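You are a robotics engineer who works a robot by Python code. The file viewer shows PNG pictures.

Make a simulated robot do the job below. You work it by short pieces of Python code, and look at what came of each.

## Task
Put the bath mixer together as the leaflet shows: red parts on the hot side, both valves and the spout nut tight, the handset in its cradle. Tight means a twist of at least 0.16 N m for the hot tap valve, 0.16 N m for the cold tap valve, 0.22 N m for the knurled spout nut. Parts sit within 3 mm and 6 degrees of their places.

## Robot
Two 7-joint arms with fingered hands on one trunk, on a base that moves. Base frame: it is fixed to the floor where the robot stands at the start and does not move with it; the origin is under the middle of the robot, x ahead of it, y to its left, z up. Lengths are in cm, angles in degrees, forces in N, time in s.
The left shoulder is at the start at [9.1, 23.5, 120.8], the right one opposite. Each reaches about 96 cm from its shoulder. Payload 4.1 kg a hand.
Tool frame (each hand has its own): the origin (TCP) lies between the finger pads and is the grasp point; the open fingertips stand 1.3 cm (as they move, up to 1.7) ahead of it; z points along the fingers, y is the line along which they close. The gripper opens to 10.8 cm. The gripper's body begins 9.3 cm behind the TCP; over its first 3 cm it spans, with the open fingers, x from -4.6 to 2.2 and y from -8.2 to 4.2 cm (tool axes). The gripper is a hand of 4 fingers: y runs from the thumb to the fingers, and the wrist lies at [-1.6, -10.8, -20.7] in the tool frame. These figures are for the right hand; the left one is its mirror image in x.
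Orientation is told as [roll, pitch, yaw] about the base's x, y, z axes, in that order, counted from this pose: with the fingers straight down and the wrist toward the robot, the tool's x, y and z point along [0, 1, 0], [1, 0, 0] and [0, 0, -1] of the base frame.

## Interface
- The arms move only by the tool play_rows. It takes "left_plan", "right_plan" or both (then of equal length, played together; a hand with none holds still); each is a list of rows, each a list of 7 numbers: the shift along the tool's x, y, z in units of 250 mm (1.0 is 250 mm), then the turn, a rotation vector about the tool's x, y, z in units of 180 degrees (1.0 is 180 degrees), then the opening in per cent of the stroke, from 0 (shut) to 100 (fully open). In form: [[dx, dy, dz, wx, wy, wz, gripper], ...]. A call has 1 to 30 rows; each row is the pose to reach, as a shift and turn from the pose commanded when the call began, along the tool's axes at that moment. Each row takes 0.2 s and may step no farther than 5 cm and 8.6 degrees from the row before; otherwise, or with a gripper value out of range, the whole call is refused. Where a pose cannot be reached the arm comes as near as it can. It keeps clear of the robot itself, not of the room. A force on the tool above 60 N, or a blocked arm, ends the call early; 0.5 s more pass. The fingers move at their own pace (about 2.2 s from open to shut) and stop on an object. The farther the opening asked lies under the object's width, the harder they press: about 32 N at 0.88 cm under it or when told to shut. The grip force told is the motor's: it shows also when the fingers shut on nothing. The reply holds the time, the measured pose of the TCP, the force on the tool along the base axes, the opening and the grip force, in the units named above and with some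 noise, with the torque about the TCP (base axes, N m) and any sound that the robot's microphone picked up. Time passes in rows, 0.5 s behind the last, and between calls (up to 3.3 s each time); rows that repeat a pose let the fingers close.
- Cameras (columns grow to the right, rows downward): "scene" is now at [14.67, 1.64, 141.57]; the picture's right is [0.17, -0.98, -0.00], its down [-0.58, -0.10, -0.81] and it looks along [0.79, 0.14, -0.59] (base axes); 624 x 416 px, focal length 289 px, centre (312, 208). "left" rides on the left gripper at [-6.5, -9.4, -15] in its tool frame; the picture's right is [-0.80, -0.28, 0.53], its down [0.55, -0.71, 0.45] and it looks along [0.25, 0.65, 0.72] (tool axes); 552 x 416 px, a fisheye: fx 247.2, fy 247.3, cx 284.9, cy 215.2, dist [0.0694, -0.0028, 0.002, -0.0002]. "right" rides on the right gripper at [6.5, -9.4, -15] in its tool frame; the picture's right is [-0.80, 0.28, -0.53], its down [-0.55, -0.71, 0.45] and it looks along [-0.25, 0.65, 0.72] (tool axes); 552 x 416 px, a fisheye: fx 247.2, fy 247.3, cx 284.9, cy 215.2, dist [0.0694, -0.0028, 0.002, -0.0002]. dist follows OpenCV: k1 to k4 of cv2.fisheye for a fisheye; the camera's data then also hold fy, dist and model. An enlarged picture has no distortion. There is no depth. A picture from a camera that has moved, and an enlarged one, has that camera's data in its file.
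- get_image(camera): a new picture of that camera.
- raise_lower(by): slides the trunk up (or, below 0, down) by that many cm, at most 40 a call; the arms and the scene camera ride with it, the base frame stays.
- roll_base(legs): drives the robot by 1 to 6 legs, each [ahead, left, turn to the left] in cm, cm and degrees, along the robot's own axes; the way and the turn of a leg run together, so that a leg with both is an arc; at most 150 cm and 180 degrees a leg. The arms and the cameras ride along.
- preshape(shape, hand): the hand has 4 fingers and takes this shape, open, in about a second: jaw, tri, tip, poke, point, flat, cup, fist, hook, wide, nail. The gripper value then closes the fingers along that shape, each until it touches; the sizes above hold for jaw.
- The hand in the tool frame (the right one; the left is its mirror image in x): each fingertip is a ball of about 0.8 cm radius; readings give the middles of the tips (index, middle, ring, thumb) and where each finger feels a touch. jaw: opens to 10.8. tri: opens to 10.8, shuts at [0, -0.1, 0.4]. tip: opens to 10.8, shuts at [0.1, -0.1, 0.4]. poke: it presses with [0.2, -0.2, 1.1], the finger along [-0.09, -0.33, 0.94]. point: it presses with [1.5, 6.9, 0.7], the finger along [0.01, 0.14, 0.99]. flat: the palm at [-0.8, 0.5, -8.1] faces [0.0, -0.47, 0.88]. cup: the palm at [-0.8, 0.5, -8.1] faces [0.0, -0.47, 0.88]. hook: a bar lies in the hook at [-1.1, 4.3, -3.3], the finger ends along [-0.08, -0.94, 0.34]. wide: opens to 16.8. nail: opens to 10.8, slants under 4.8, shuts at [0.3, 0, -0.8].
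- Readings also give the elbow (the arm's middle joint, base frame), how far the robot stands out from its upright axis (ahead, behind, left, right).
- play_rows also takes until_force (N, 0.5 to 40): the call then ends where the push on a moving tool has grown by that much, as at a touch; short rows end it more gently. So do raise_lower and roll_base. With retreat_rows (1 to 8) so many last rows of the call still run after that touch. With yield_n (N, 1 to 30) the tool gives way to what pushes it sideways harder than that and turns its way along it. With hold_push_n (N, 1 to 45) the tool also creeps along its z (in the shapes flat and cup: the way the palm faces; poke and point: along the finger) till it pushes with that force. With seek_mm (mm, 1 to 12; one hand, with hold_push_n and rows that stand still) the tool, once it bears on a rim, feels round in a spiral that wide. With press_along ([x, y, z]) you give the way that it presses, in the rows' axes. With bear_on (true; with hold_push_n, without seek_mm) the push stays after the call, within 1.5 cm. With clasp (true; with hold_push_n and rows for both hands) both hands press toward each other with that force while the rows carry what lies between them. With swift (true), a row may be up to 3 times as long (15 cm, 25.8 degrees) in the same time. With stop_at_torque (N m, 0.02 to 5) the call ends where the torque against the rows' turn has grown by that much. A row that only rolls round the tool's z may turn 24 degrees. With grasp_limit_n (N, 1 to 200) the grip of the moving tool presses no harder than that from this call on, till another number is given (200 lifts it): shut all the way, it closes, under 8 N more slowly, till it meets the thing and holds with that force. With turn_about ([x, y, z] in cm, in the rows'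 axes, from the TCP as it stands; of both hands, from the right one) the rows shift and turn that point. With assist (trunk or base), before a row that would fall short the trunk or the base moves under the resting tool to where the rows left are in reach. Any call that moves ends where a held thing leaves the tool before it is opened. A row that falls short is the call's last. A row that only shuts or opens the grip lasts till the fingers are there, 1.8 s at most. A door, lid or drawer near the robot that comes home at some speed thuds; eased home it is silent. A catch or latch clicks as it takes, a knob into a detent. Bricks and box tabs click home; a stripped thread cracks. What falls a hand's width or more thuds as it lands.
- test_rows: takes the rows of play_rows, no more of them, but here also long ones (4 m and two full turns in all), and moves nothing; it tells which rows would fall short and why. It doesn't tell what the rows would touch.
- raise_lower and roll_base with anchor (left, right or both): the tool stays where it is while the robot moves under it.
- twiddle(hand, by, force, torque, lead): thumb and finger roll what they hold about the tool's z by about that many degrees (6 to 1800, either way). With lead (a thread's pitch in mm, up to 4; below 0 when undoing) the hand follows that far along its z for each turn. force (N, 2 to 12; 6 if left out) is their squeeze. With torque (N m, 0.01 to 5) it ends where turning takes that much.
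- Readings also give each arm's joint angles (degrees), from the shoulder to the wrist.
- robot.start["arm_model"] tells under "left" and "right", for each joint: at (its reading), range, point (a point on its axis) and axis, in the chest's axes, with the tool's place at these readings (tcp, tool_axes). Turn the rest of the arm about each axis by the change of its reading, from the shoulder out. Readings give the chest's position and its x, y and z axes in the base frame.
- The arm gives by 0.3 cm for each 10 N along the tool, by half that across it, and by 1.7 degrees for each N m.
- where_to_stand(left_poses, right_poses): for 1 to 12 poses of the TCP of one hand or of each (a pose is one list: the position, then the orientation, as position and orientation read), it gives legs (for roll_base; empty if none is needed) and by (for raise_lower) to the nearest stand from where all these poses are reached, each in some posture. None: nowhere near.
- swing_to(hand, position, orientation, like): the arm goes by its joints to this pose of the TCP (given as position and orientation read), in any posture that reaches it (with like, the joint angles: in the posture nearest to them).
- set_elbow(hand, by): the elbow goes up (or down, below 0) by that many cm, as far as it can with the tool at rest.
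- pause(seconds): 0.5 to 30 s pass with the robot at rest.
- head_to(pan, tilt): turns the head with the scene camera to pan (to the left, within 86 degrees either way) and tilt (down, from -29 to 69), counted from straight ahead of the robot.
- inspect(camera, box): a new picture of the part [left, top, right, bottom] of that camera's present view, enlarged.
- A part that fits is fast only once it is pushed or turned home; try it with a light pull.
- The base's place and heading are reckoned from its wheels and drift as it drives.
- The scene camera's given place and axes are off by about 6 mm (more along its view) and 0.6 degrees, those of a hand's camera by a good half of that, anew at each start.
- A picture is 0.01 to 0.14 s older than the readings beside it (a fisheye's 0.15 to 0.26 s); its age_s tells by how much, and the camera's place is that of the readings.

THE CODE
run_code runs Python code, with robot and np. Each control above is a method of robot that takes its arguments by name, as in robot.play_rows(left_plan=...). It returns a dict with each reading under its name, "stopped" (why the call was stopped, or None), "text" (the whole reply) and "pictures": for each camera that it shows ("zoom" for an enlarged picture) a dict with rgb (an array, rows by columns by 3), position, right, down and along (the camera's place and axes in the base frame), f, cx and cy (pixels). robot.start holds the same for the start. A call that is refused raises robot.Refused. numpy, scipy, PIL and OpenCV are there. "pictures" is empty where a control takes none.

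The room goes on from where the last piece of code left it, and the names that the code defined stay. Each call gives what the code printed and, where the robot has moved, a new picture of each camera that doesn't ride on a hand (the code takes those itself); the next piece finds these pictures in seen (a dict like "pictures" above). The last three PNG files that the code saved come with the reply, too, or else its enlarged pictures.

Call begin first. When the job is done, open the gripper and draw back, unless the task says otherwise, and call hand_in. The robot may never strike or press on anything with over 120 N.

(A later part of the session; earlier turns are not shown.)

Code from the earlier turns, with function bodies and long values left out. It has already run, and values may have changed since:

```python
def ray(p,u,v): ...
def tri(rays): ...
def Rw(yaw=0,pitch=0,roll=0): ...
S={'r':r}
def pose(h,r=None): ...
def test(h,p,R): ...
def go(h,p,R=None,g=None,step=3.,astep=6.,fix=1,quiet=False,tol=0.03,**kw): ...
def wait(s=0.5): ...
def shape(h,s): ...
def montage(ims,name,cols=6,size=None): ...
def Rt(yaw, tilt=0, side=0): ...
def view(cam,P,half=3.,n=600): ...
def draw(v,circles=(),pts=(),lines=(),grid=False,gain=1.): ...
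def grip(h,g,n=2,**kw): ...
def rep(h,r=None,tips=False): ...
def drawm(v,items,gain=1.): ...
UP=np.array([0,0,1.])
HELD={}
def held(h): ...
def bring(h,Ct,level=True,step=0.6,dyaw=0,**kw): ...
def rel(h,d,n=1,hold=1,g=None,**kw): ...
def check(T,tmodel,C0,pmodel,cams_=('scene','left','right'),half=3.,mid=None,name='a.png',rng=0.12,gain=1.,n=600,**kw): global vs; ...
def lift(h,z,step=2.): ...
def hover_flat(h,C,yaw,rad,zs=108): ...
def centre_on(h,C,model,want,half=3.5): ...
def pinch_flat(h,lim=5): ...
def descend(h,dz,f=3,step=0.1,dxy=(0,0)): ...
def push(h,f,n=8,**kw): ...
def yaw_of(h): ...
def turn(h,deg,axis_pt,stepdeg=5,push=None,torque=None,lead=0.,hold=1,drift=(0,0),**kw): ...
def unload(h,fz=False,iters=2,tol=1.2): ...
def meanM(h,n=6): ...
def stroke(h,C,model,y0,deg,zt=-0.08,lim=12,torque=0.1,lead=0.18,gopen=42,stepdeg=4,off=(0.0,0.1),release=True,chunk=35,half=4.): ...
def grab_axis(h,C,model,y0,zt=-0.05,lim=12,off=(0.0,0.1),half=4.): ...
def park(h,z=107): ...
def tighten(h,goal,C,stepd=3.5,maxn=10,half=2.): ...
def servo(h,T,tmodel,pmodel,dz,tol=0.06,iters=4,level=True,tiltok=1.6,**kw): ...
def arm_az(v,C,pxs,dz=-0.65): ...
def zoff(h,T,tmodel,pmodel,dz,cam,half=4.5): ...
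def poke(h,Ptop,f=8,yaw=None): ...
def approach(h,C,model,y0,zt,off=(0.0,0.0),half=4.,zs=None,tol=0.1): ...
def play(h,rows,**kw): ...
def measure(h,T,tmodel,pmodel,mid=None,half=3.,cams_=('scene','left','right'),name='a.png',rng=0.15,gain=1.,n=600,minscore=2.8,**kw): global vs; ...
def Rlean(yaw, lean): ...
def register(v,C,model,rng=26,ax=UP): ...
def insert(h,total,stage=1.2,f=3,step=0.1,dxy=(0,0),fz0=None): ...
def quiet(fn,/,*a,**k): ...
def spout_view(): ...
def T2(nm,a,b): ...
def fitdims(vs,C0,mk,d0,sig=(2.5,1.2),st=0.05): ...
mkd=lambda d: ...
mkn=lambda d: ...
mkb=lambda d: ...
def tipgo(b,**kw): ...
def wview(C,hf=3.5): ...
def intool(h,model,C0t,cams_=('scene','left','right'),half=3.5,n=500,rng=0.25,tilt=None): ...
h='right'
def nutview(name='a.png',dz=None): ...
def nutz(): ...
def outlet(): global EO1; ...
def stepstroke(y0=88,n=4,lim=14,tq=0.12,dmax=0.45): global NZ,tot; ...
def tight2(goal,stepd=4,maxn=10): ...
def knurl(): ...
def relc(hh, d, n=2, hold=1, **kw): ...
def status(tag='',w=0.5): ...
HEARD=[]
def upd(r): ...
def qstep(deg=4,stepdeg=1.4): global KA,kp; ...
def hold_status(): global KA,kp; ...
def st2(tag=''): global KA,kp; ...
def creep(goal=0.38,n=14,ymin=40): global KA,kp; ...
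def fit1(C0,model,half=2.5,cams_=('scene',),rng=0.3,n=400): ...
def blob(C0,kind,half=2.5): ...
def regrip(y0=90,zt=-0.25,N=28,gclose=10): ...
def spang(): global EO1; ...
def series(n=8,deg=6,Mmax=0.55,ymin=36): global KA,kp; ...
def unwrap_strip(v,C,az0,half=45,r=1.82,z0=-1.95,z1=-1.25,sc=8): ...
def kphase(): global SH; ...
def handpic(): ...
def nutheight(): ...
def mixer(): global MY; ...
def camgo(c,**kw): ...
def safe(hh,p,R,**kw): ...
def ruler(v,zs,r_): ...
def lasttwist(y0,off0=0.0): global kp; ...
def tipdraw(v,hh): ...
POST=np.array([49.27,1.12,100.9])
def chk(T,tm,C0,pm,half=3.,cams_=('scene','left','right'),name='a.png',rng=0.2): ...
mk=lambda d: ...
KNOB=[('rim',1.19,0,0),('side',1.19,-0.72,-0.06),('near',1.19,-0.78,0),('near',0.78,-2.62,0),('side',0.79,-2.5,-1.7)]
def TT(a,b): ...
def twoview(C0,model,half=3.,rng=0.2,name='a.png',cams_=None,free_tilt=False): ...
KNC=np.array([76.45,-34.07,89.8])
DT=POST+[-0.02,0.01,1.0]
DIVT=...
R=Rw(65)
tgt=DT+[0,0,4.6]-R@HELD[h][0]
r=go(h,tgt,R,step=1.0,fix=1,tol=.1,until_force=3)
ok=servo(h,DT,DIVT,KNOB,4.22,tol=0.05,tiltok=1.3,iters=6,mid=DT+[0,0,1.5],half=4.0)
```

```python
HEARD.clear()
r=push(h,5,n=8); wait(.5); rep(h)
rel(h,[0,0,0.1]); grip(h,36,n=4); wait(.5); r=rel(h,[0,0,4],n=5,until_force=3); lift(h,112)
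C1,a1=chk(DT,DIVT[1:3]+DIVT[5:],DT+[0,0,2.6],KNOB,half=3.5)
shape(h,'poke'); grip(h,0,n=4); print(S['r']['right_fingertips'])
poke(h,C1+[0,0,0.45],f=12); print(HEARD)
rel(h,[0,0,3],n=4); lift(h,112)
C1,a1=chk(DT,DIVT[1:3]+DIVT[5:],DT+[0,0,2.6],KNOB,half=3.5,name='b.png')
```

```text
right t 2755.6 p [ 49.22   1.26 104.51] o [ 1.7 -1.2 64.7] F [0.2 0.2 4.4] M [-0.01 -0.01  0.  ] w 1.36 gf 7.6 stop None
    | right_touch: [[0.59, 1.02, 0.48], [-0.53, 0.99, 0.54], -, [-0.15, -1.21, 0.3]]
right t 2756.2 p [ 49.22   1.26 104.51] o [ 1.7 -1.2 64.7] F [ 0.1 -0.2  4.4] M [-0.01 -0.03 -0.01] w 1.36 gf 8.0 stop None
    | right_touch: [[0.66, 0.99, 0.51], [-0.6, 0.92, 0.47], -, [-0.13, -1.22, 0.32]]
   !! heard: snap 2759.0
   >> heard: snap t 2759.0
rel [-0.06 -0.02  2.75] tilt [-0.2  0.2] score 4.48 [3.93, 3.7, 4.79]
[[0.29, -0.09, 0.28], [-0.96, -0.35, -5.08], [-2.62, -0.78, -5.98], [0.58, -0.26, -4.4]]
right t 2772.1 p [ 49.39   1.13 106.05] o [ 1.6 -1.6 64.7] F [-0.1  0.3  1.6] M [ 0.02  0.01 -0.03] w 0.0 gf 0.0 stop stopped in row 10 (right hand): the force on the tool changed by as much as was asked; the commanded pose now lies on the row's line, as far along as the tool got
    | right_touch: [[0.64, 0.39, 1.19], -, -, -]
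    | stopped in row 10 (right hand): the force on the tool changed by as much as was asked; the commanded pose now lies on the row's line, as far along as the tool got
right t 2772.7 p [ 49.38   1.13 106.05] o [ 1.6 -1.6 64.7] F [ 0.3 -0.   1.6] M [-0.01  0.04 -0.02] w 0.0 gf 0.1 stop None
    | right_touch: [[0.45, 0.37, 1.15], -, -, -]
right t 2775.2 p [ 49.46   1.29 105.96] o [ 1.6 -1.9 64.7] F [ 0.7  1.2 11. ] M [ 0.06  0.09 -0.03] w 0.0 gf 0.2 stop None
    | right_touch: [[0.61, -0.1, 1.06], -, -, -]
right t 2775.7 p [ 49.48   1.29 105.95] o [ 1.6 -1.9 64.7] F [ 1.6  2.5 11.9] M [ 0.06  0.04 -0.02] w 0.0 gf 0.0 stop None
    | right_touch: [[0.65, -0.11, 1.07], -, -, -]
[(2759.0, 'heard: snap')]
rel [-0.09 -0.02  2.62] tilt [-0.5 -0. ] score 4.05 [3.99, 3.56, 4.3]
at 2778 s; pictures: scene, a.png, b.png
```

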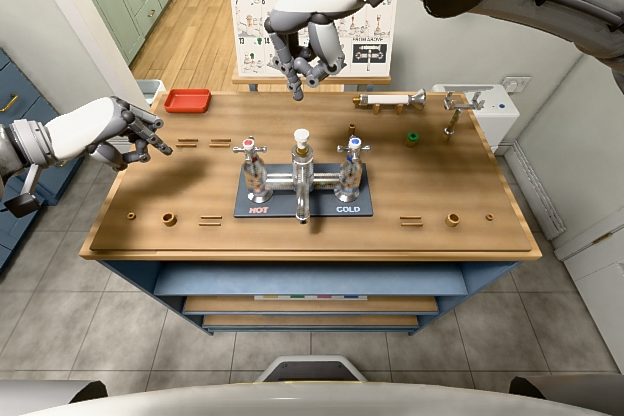

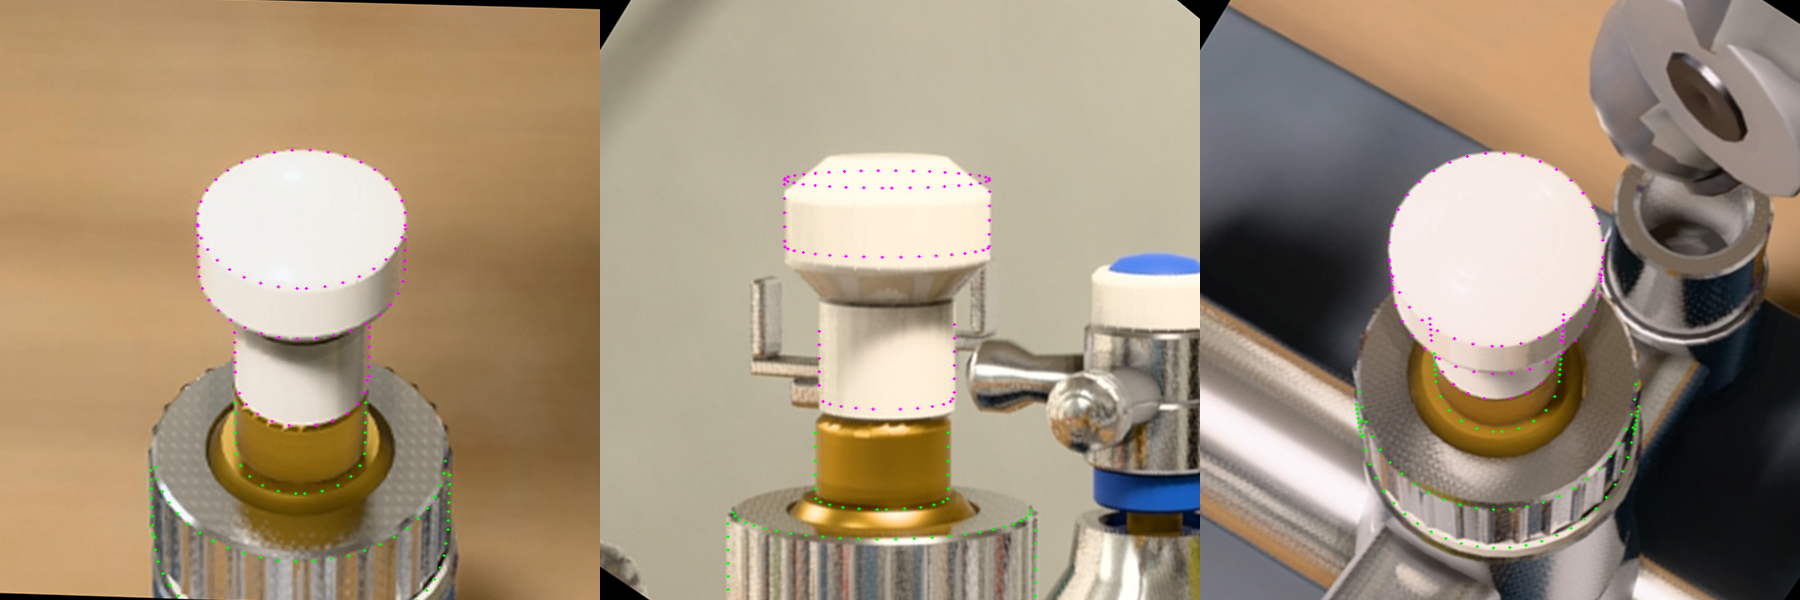

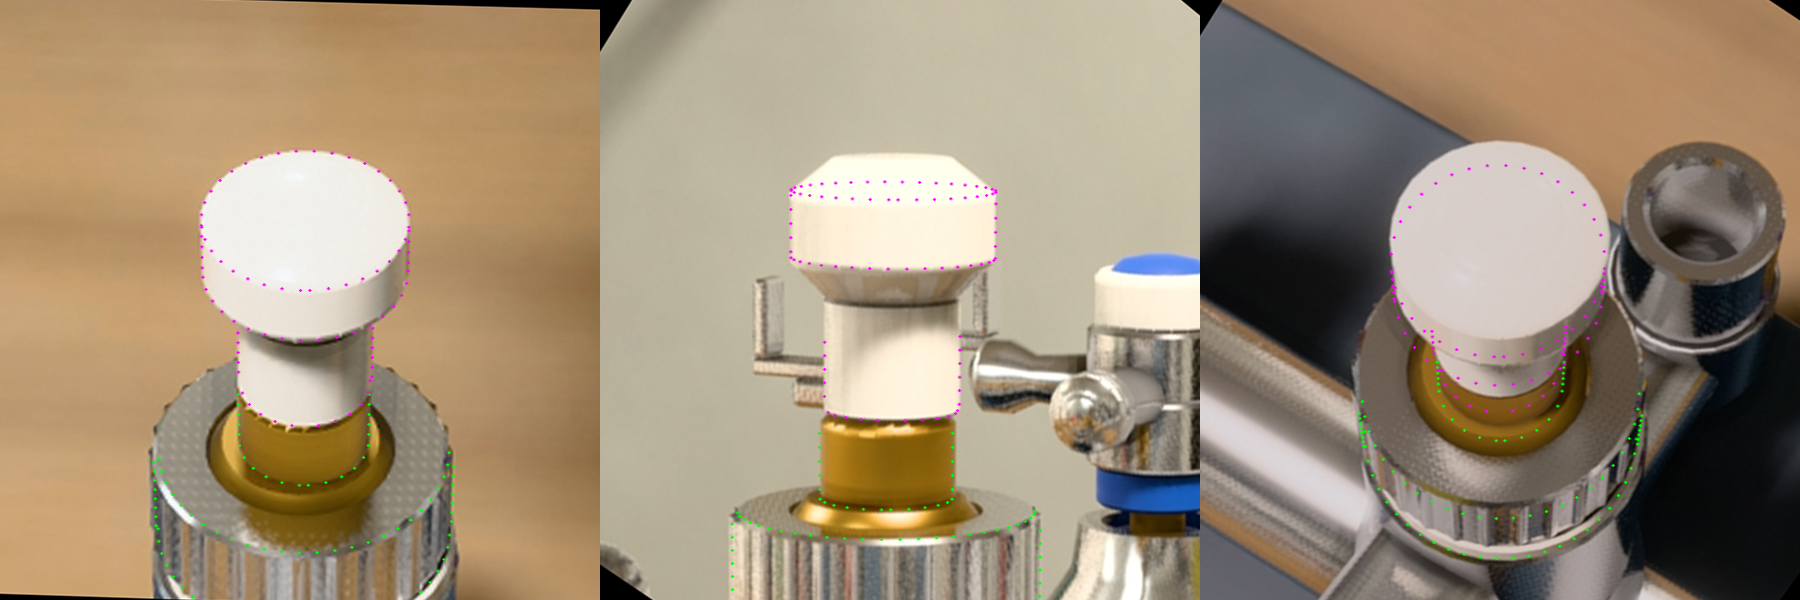

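```python
shape(h,'tri'); grip(h,38,n=5)
safe(h,[58,-1,109],Rw(78)); safe(h,[57,0.5,103],Rw(78),step=1.5,until_force=3)
RO=Rt(-80,35); OB2=(np.array([61,19.5,98.5]),RO)
safe('left',[58,23,103],Rt(-65,35)); safe('left',*OB2,until_force=4); wait(1); rep('left',tips=True)
S0=np.array([55.3,1.15,96.0])
vs=[view(c,S0+[0,0,-0.5],3.,700) for c in('left',h)]; print([v['position'].round(1) for v in vs])
montage([draw(v,circles=[(S0,1.22)]) for v in vs],'a.png')
```

```text
left t 2790.2 p [61.1  19.47 98.6 ] o [  0.5 -35.2 -79.8] F [-0.1  0.1  0.1] M [-0.   -0.01 -0.01] w 0.0 gf 0.0 stop None
    tips [[-0.3, -0.09, 0.3], [0.93, -0.41, -5.0], [2.65, -0.84, -5.92], [-0.62, -0.51, -4.49]] q [29.8, 43.2, -2.8, 106.4, 106.6, -73.8, -42.2]
[array([ 51.6,  34.1, 105. ]), array([ 48.4,  -7. , 118.5])]
at 2790 s; pictures: scene, a.png
```

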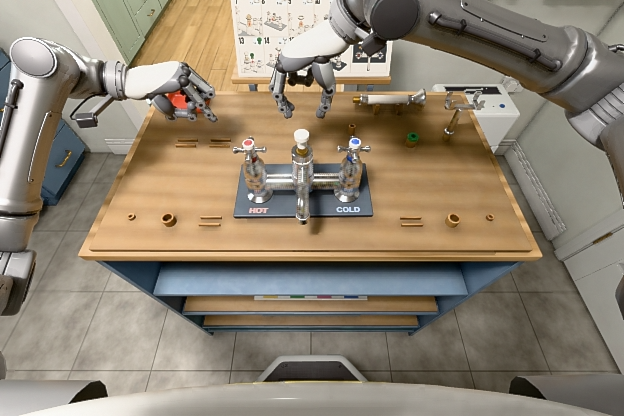

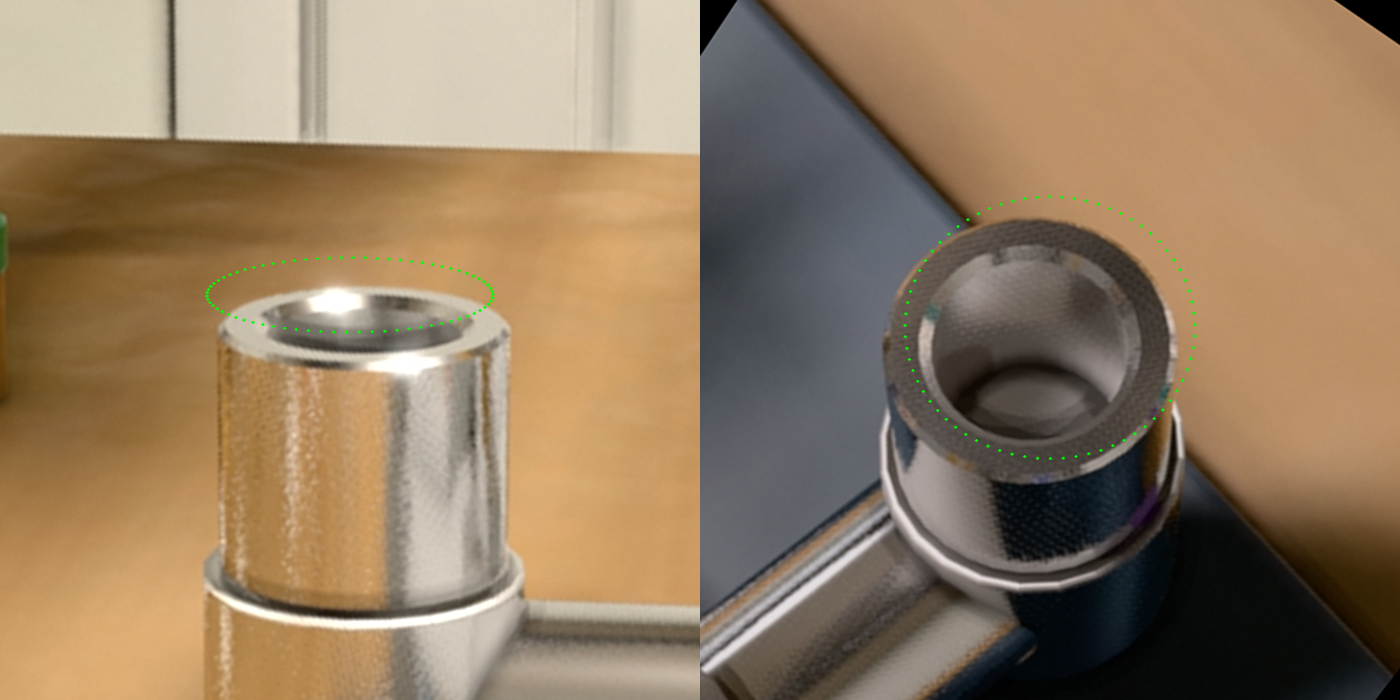

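```python
C0,e=tri([ray(vs[0],365,322),ray(vs[1],330,346)]); print(C0,e)
mk=lambda d:[('rim',d[0],0,0),('far',d[1]-0.05,-0.02,0),('side',d[1],-2.1,-0.2),('near',d[1],-0.1,0),('near',d[2],-d[3],0),('side',d[2],-3.2,-d[3]-0.1)]
C,d,f=fitdims(vs,C0,mk,[0.93,1.24,1.37,2.25]); print(C,d,f); SOCK=C.copy(); SOCKM=mk(d)
montage([drawm(v,[(C,UP,SOCKM)]) for v in vs],'a.png')
lift(h,110); BUSHC=np.array([64.65,-24.5,89.9])
BUSH=[('rim',0.55,0,0),('far',1.22,-0.04,0),('near',1.18,0,0),('side',1.25,-0.72,-0.1),('near',1.24,-0.79,0)]
safe(h,[64.6,-22,109],Rw(20)); wait(.5); twoview(BUSHC,BUSH,name='b.png')
```

```text
[55.141  1.194 95.755] [0.021784421702736024, 0.021784421702725498]
[55.129  1.21  95.771] [0.944 1.252 1.4   2.279] 4.385500121499808
two-view: world [ 64.82 -24.63  89.83] in tool [-2.61 -0.84 19.16] tilt [0. 0.] score 4.09
at 2795 s; pictures: scene, a.png, b.png
```

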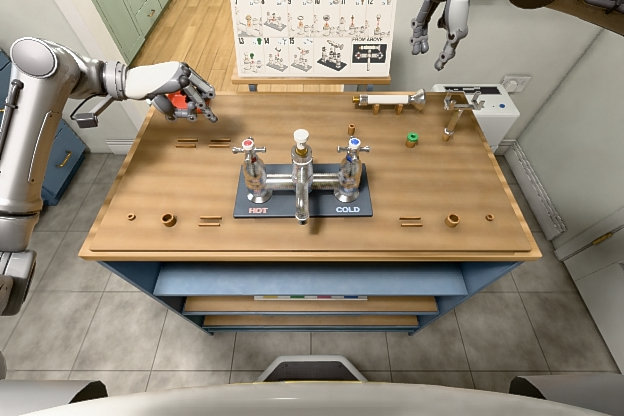

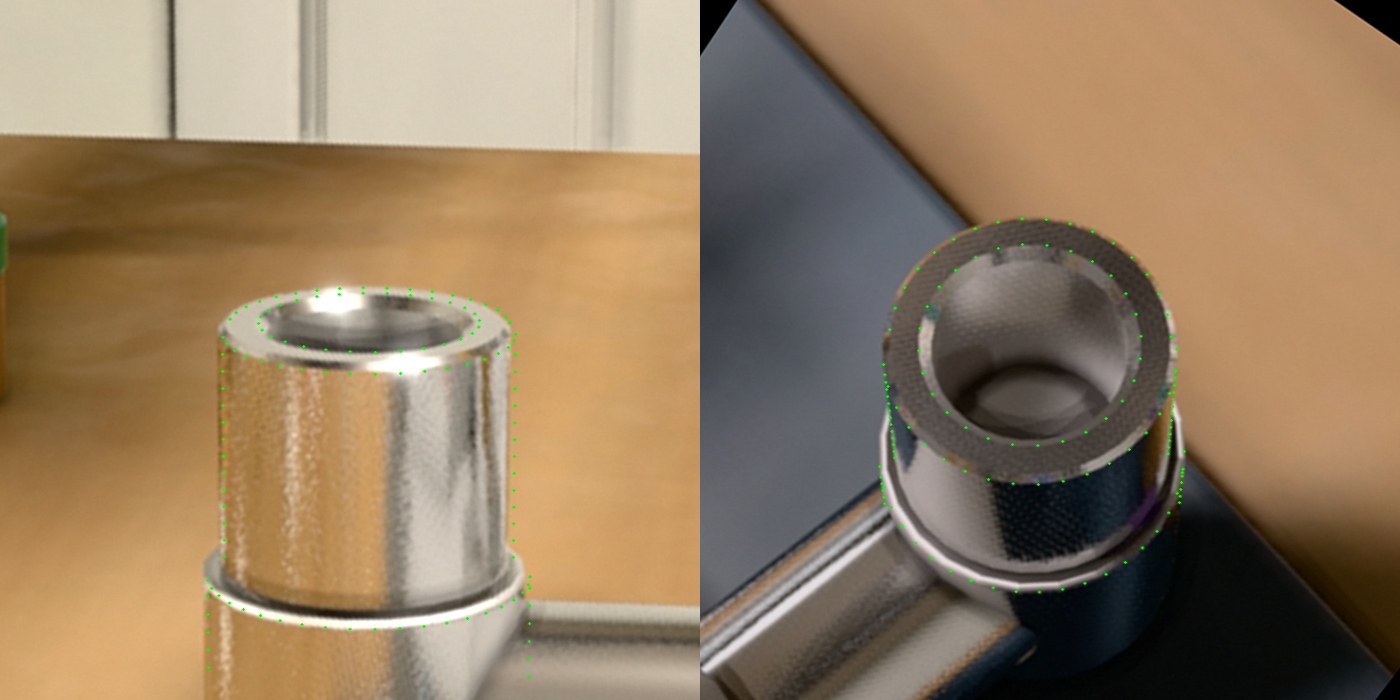

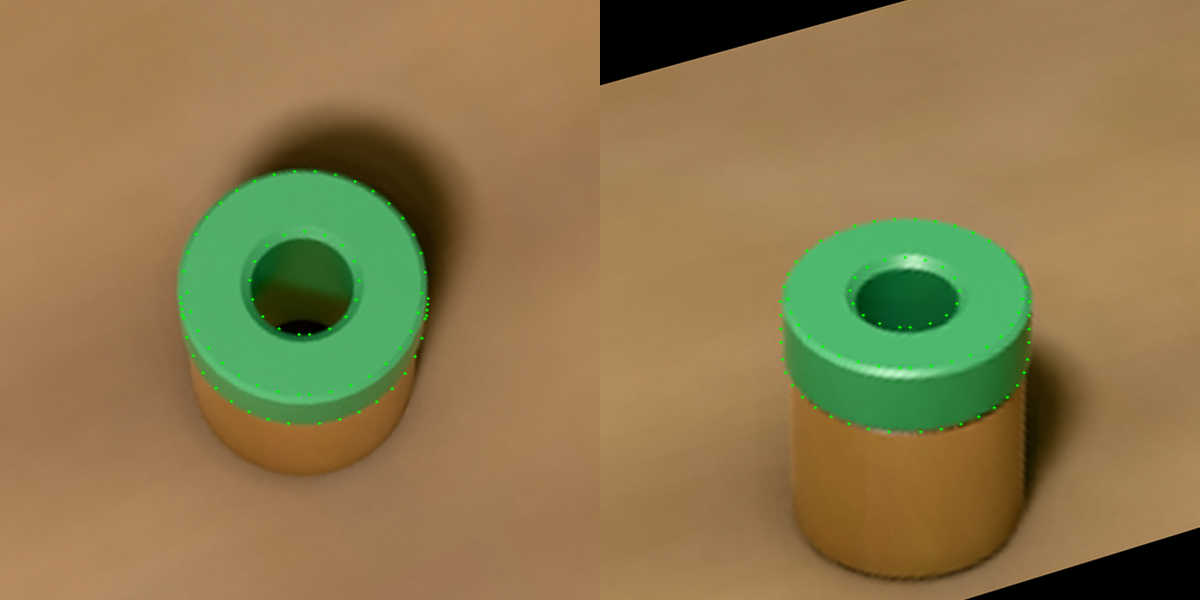

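```python
BUSH=[('rim',0.52,-0.1,0),('far',1.22,-0.04,0),('near',1.22,-0.05,0),('side',1.24,-0.66,-0.1),('near',1.24,-0.74,0)]
BUSHC=np.array([64.75,-24.57,89.87]); R=Rw(162)
safe(h,[64.7,-24.5,108],Rw(90)); safe(h,[64.7,-24.5,108],R); rep(h,tips=True)
print(test(h,BUSHC,R).split('\n')[0])
r=go(h,BUSHC+[0,0,3.5],R,step=1.5,fix=1,tol=0.1,until_force=2.5); wait(.5); assert not r.get('stopped'); rep(h,tips=True)
twoview(BUSHC,BUSH)
montage([view('scene',np.array([66,-28,96.]),10,600)['rgb'],view(h,np.array([66,-27,93.]),8,600)['rgb']],'b.png',cols=2)
```

```text
right t 2801.0 p [ 64.73 -24.55 108.  ] o [  0.1  -0.2 161.8] F [ 0.5 -1.1  0.1] M [ 0.02 -0.01  0.  ] w 4.15 gf 0.1 stop None
    tips [[0.93, 2.83, 0.41], [-0.97, 2.79, 0.34], [-2.62, -0.78, -5.98], [-0.23, -2.97, 0.33]] q [97.3, 48.9, -80.6, 64.4, 136.5, -114.9, -117.7]
every row is in reach
right t 2807.9 p [ 64.72 -24.66  93.23] o [ -0.3  -0.1 162.1] F [ 0.5 -0.1  0.6] M [-0.04 -0.   -0.02] w 4.15 gf 0.1 stop None
right t 2808.4 p [ 64.73 -24.63  93.22] o [ -0.3  -0.1 162.1] F [0.1 0.2 0.3] M [0.01 0.01 0.02] w 4.15 gf 0.2 stop None
    tips [[0.93, 2.83, 0.41], [-0.97, 2.79, 0.34], [-2.62, -0.78, -5.98], [-0.23, -2.97, 0.33]] q [84.8, 46.4, -82.0, 68.0, 128.1, -103.3, -122.7]
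two-view: world [ 64.65 -24.5   89.98] in tool [-0.09  0.11  3.25] tilt [0. 0.] score 4.12
at 2808 s; pictures: scene, a.png, b.png
```

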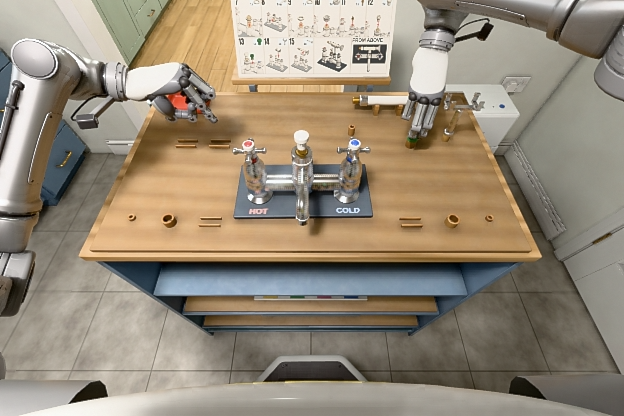

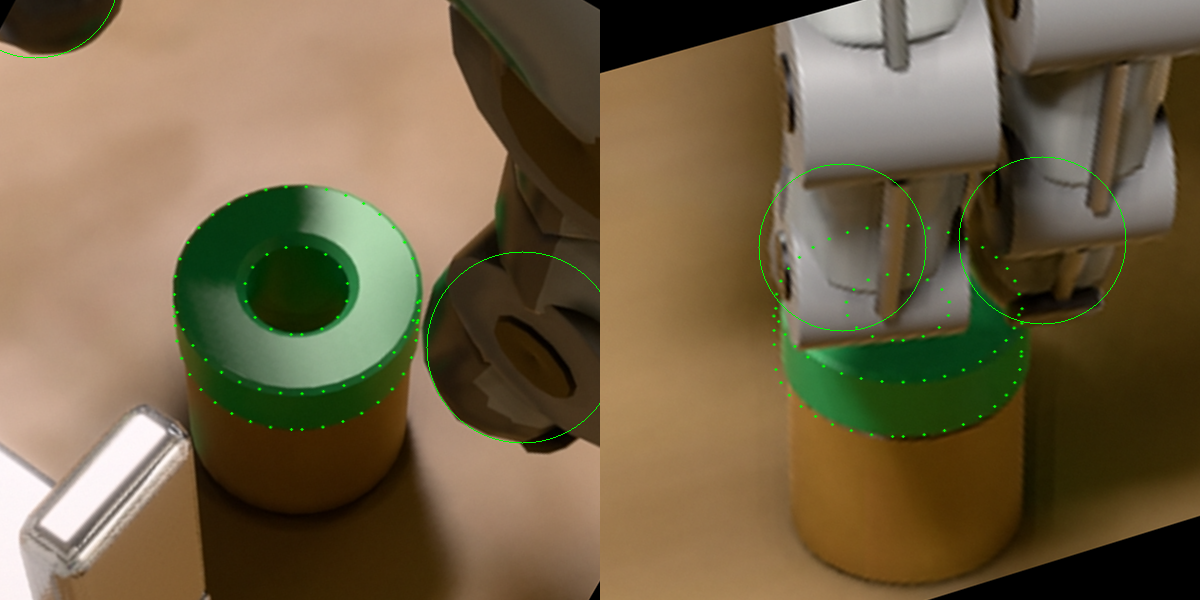

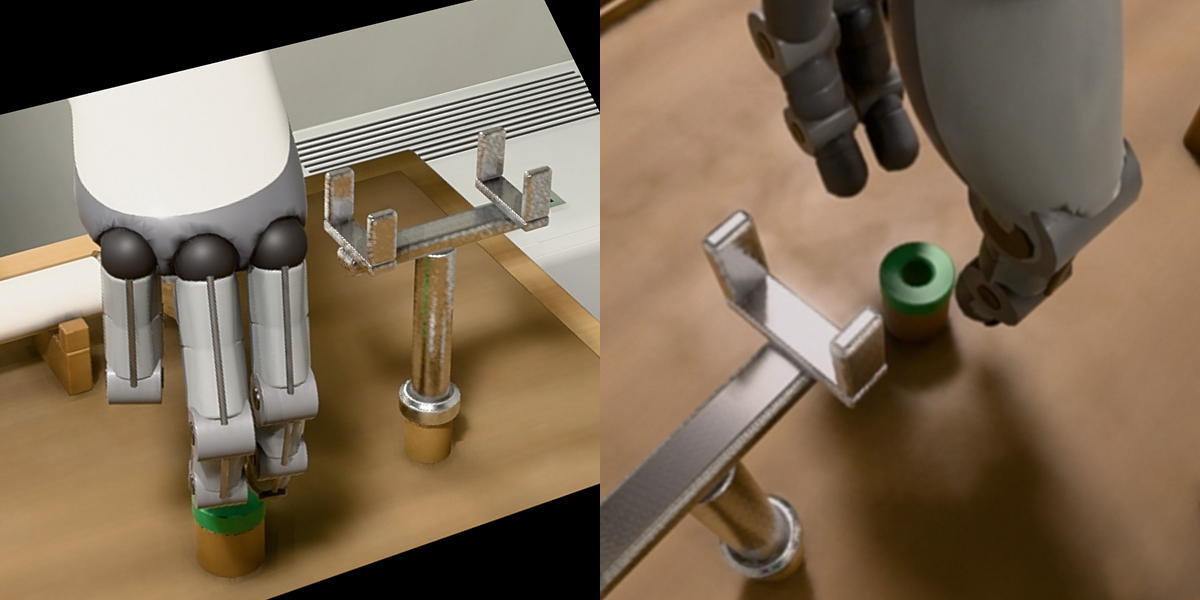

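```python
BUSHC=np.array([64.65,-24.5,89.93])
p,R=pose(h); r=rel(h,[-0.03,0.08,90.0-p[2]],n=8,until_force=2.); wait(.5); rep(h,r); assert not r.get('stopped')
for i in range(4):
    d,im=centre_on(h,BUSHC,BUSH,(0.0,0.03),half=3); dz=90.0-pose(h)[0][2]
    if np.linalg.norm(d)<0.12 and abs(dz)<0.1: break
    rel(h,(d+[0,0,dz])*0.55); wait(.5)
grip(h,5,n=10,grasp_limit_n=5); rep(h); unload(h); grip(h,5,n=4,grasp_limit_n=8); rep(h)
r=rel(h,[0,0,1.2],n=6,until_force=4); rep(h,r)
if not r.get('stopped'): r=rel(h,[0,0,2.6],n=6,until_force=4); wait(.5); rep(h)
p,R=pose(h); vs=[view(c,p+[0,0,-1],3.5,600) for c in (h,'scene','left')]
montage([drawm(v,[(p+[0,0,-0.05],UP,BUSH)]) for v in vs if v is not None],'a.png',cols=3)
```

```text
right t 2810.7 p [ 64.61 -24.58  90.06] o [ -0.2  -0.1 162.1] F [ 0.4 -0.2  0.7] M [-0.   -0.09  0.02] w 4.15 gf 0.1 stop None
in tool [-0.04 -0.02  0.14] score 5.03 world [ 64.65 -24.56  89.93]
right t 2814.0 p [ 64.61 -24.6   90.07] o [ -0.3  -0.1 162.1] F [0.  0.1 0.1] M [0.02 0.03 0.01] w 2.07 gf 5.2 stop None
    | right_touch: [[0.67, 1.1, 0.38], [-0.74, 0.97, 0.44], -, [0.01, -1.22, 0.23]]
right t 2815.5 p [ 64.6  -24.59  90.07] o [ -0.3  -0.1 162.1] F [0.2 0.1 0. ] M [0.   0.   0.04] w 1.9 gf 8.5 stop None
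    | right_touch: [[0.7, 1.13, 0.33], [-0.69, 1.03, 0.32], -, [0.07, -1.16, 0.39]]
right t 2817.1 p [ 64.61 -24.58  91.18] o [ -0.3  -0.1 162.1] F [-0.3 -0.7 -0.1] M [0.   0.03 0.04] w 1.93 gf 8.2 stop None
    | right_touch: [[0.68, 1.22, 0.47], [-0.71, 0.98, 0.4], -, [0.11, -1.2, 0.31]]
right t 2819.6 p [ 64.65 -24.79  94.01] o [ -0.3  -0.1 162.1] F [-0.   0.1 -0.3] M [-0.03 -0.01 -0.02] w 1.8 gf 7.9 stop None
    | right_touch: [[0.64, 1.12, 0.35], [-0.71, 0.98, 0.4], -, [0.08, -1.33, 0.23]]
at 2820 s; pictures: scene, a.png
```

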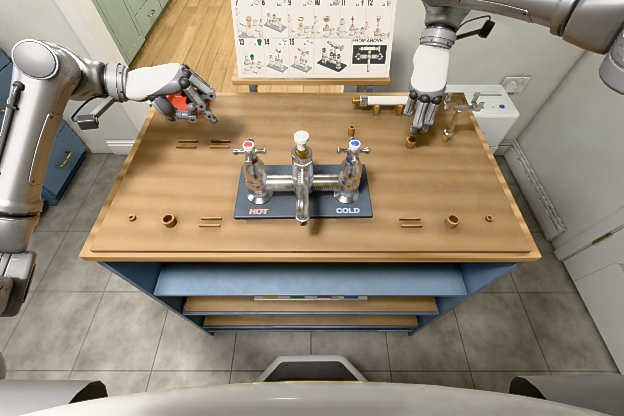

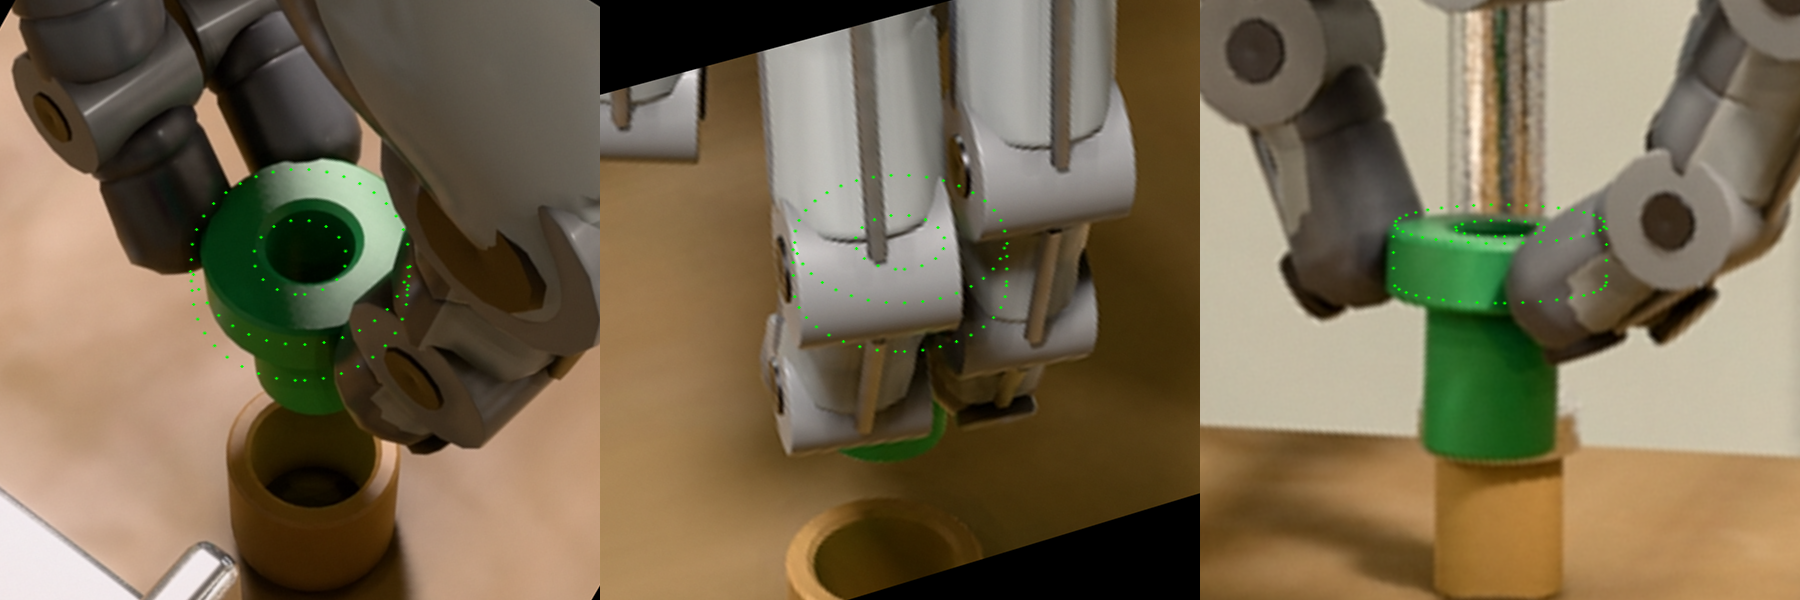

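```python
BUSH2=BUSH+[('side',0.775,-2.4,-1.2),('near',0.75,-2.53,0)]
HELD[h]=(np.array([-0.05,0.05,0.03]),np.array([0,0,-1.]))
r=rel(h,[0,0.4,5],n=6,until_force=3); assert not r.get('stopped'); lift(h,108)
safe(h,[63,-14,109],Rw(78),step=2)
R=Rw(78); tgt=SOCK+[0,0,3.3]-R@HELD[h][0]
safe(h,[tgt[0]+0.5,tgt[1],108],R,step=2); r=go(h,tgt,R,step=1.0,fix=1,tol=.1,until_force=3); wait(.5); rep(h,tips=True); assert not r.get('stopped')
SOCKM=[('rim',0.94,0,0),('far',1.2,-0.02,0),('side',1.245,-2.1,-0.2),('near',1.25,-0.1,0),('near',1.39,-2.28,0),('side',1.39,-3.2,-2.4)]
measure(h,SOCK,SOCKM,BUSH2,mid=SOCK+[0,0,0.8],half=3.8,rng=0.2,cams_=('left','right'),minscore=0,n=700)
```

```text
right t 2834.9 p [55.1   1.14 99.05] o [ 0.3 -0.2 77.8] F [ 0.9 -0.3  0.4] M [ 0.04 -0.01  0.  ] w 1.76 gf 5.5 stop None
    | right_touch: [[0.82, 1.02, 0.42], [-0.72, 1.08, 0.37], -, [0.05, -1.1, 0.37]]
right t 2835.4 p [55.11  1.15 99.05] o [ 0.3 -0.2 77.8] F [0.2 0.3 0.2] M [ 0.01 -0.   -0.03] w 1.68 gf 5.4 stop None
    | right_touch: [[0.71, 1.11, 0.37], [-0.71, 1.07, 0.44], -, [0.07, -1.11, 0.27]]
    tips [[0.86, 1.3, 0.49], [-1.01, 1.63, 0.5], [-2.68, -0.43, -7.0], [0.04, -1.68, 0.3]] q [122.8, 44.2, -122.1, 120.1, 113.5, -9.3, -0.1]
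reg [((-4.9, -1.2), 4.77), ((6.1, -0.2), 4.75)] pred [ 0.04 -0.02  3.25] meas [0.087 0.105 3.095] tilt [2.3 0.5] score 3.54
at 2835 s; pictures: scene, a.png
```

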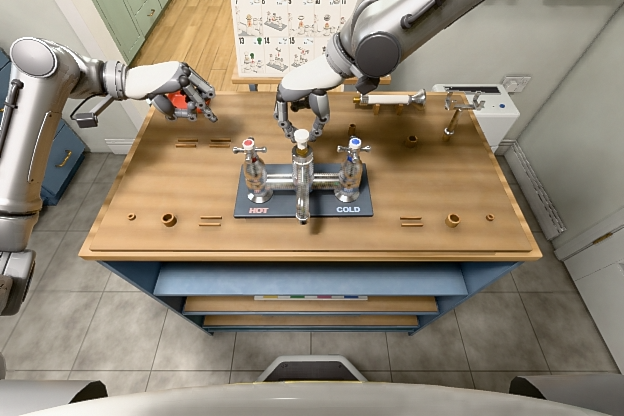

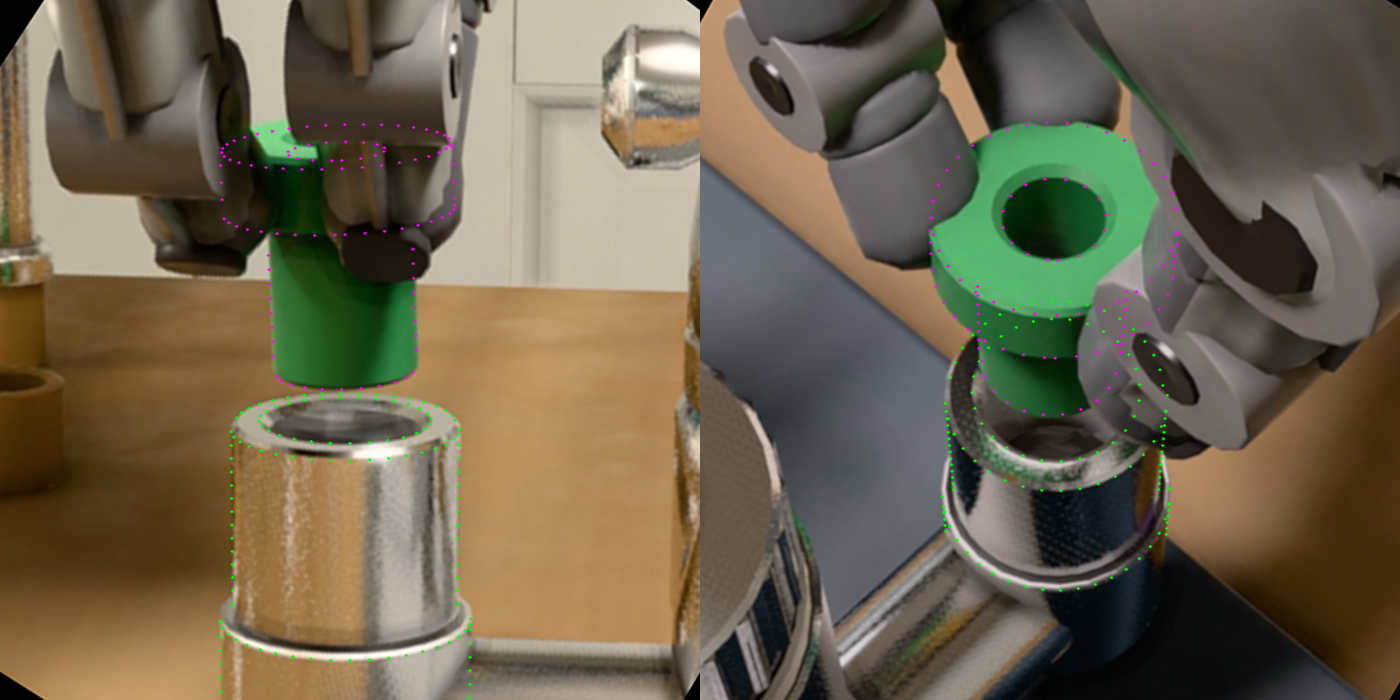

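```python
import inspect as _i
print(pose('right'))
```

```text
(array([55.11 ,  1.149, 99.05 ]), array([[-0.977,  0.211, -0.004],
       [ 0.211,  0.977,  0.005],
       [ 0.005,  0.003, -1.   ]]))
at 2835 s; pictures: none, as the robot has not moved
```

```python
h='right'
wait(.5); rep(h)
measure(h,SOCK,SOCKM,BUSH2,mid=SOCK+[0,0,0.8],half=3.8,cams_=('left','right'),n=700,starts=6)
ok=servo(h,SOCK,SOCKM,BUSH2,2.8,tiltok=3.0,mid=SOCK+[0,0,0.8],half=3.8,cams_=('left','right'),n=700); print(ok); rep(h)
```

```text
right t 2835.9 p [55.11  1.15 99.05] o [ 0.3 -0.2 77.8] F [-0.1 -0.2  0.2] M [-0.02  0.01 -0.02] w 1.81 gf 5.8 stop None
    | right_touch: [[0.74, 1.09, 0.36], [-0.78, 1.07, 0.43], -, [0.12, -1.07, 0.25]]
reg [((-5.1, -1.2), 4.8), ((6.2, 0.1), 4.84)] pred [0.09 0.1  3.1 ] meas [0.07  0.105 3.136] tilt [2.  1.8] score 3.56
reg [((-4.7, -1.7), 4.48), ((-6.5, -4.3), 4.44)] pred [-0.04  0.14  2.81] meas [-0.032  0.031  2.941] tilt [0.5 0.5] score 3.33
True
right t 2837.3 p [55.    1.19 98.72] o [ 0.3 -0.2 77.8] F [-0.1  0.2  0. ] M [ 0.01 -0.03 -0.03] w 1.66 gf 5.3 stop None
    | right_touch: [[0.73, 1.18, 0.36], [-0.72, 1.1, 0.41], -, [0.05, -1.04, 0.27]]
at 2837 s; pictures: scene, a.png
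```

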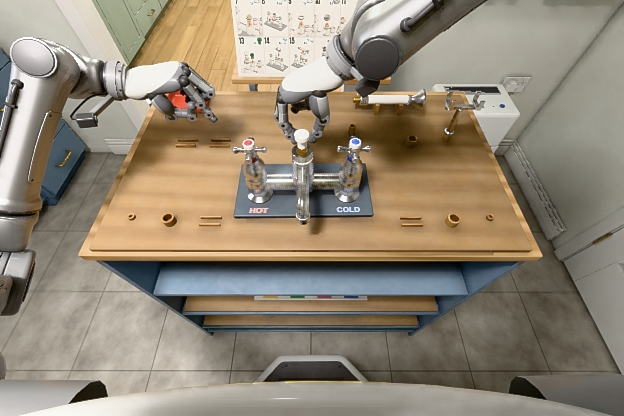

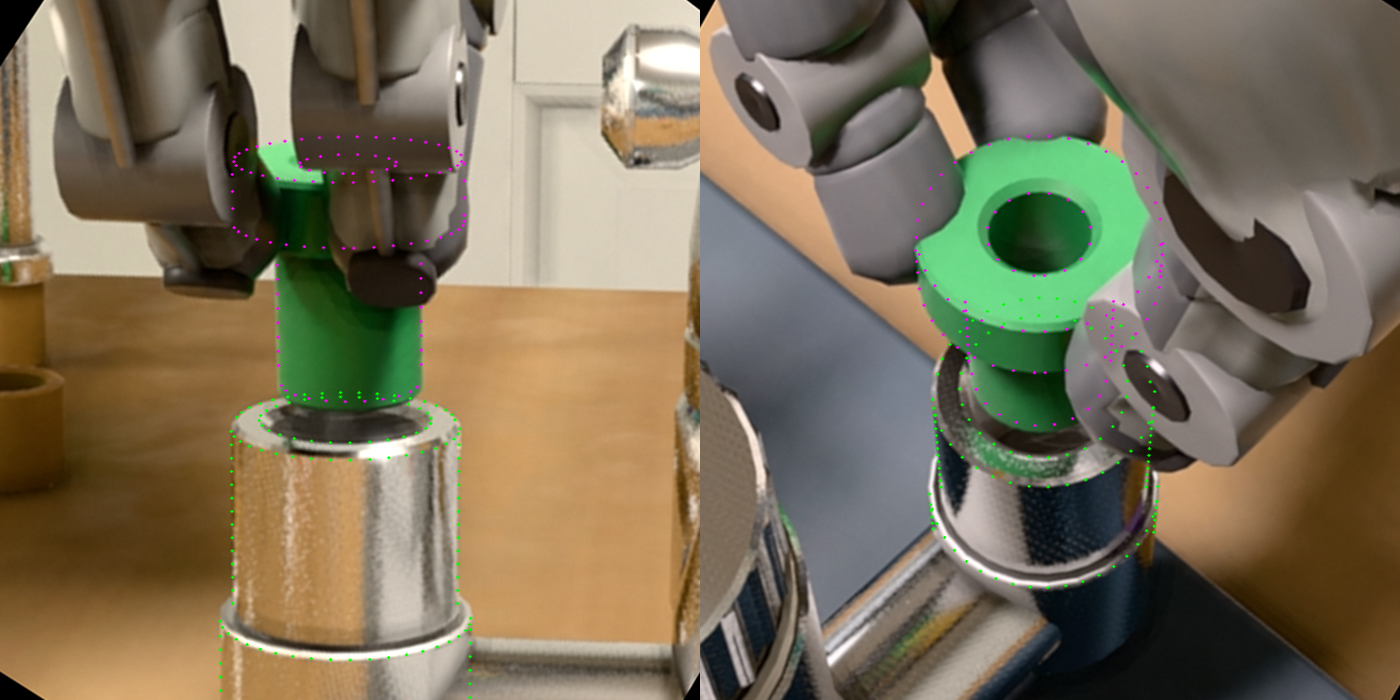

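```python
insert(h,2.2,stage=0.9,f=2.5)
measure(h,SOCK,SOCKM,BUSH2,mid=SOCK+[0,0,0.8],half=3.8,cams_=('left','right'),n=700,starts=6,minscore=0)
```

```text
down 0.87 F [ 0.  -0.2 -0.2]  []
down 1.88 F [ 0.7  0.7 -0.2]  []
down 2.2 F [0.6 0.2 0.9]  []
right t 2845.0 p [55.    1.09 96.52] o [ 0.3 -0.3 77.8] F [0.6 0.2 0.9] M [ 0.01 -0.    0.  ] w 1.8 gf 5.7 stop None
    | right_touch: [[0.69, 1.02, 0.39], [-0.71, 1.08, 0.45], -, [0.06, -1.15, 0.29]]
reg [((-4.5, -7.9), 3.48), ((4.4, -7.0), 3.45)] pred [-0.04 -0.07  0.74] meas [-0.069  0.024  0.783] tilt [-0.1  5.3] score 2.98
at 2845 s; pictures: scene, a.png
```

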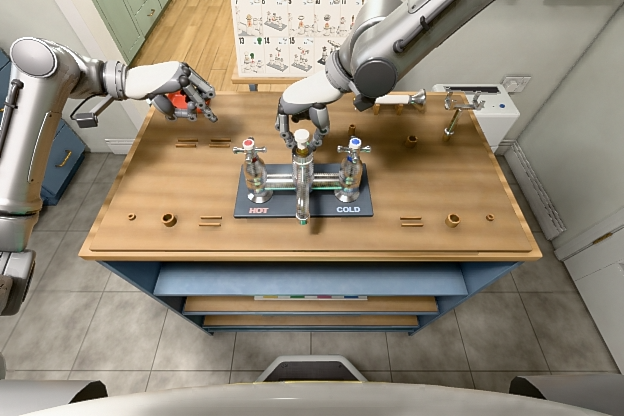

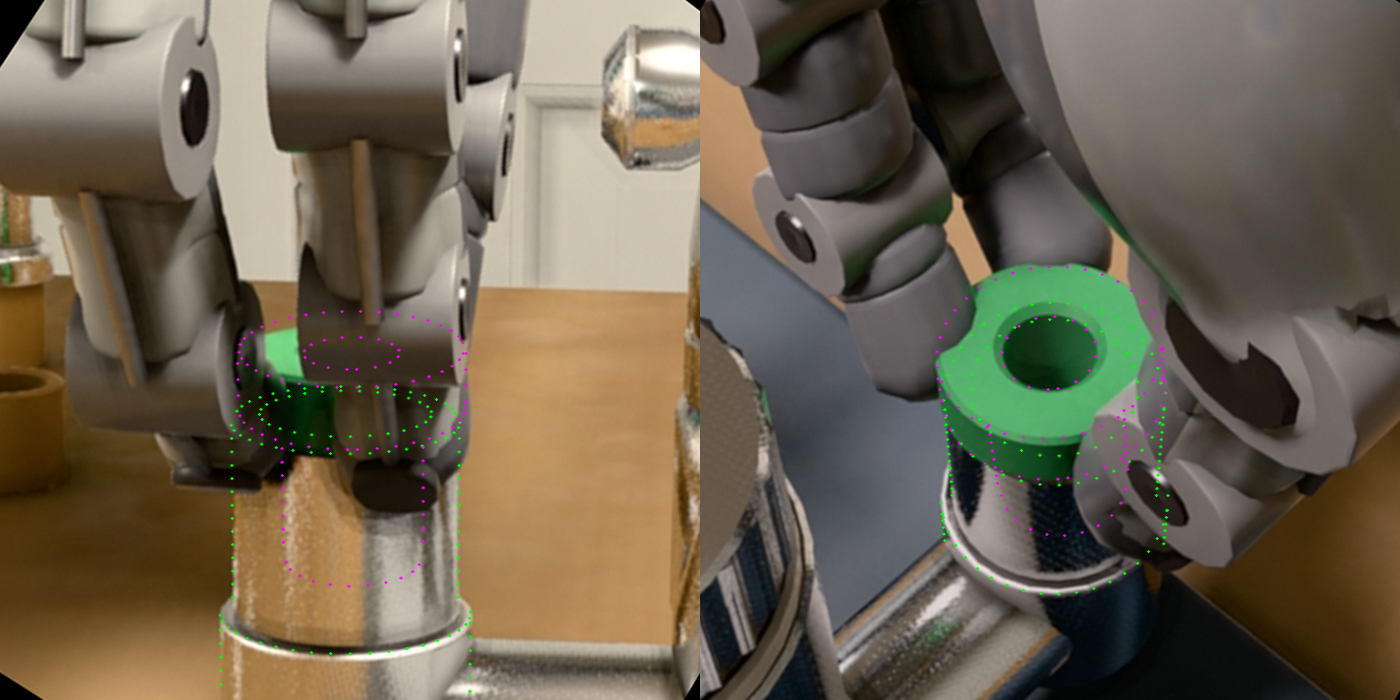

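```python
r=push(h,4,n=8)
unload(h,fz=True,iters=2)
r=grip(h,36,n=3); wait(.5); rep(h,tips=True) if False else rep(h)
print(S['r']['right_fingertips'])
lift(h,103.); wait(.5)
chk(SOCK,SOCKM,SOCK+[0,0,0.75],BUSH2,half=3.2,cams_=('left','right'))
print(HEARD[-4:])
```

```text
right t 2847.1 p [55.13  1.1  96.6 ] o [ 0.2 -0.3 77.8] F [1.3 0.2 3.2] M [ 0.01 -0.01  0.02] w 1.8 gf 8.2 stop None
    | right_touch: [[0.64, 1.1, 0.36], [-0.68, 1.05, 0.48], -, [0.12, -1.14, 0.35]]
right t 2852.3 p [55.05  1.14 96.33] o [ 0.3 -0.2 77.8] F [0.1 0.  0. ] M [0.   0.02 0.03] w 4.0 gf 0.1 stop None
[[1.12, 2.67, 0.43], [-0.9, 2.7, 0.37], [-2.67, -0.73, -5.98], [-0.15, -2.81, 0.31]]
rel [-0.04  0.07  0.71] tilt [-0.3  0.9] score 4.3 [4.03, 4.67]
[(2759.0, 'heard: snap')]
at 2854 s; pictures: scene, a.png
```

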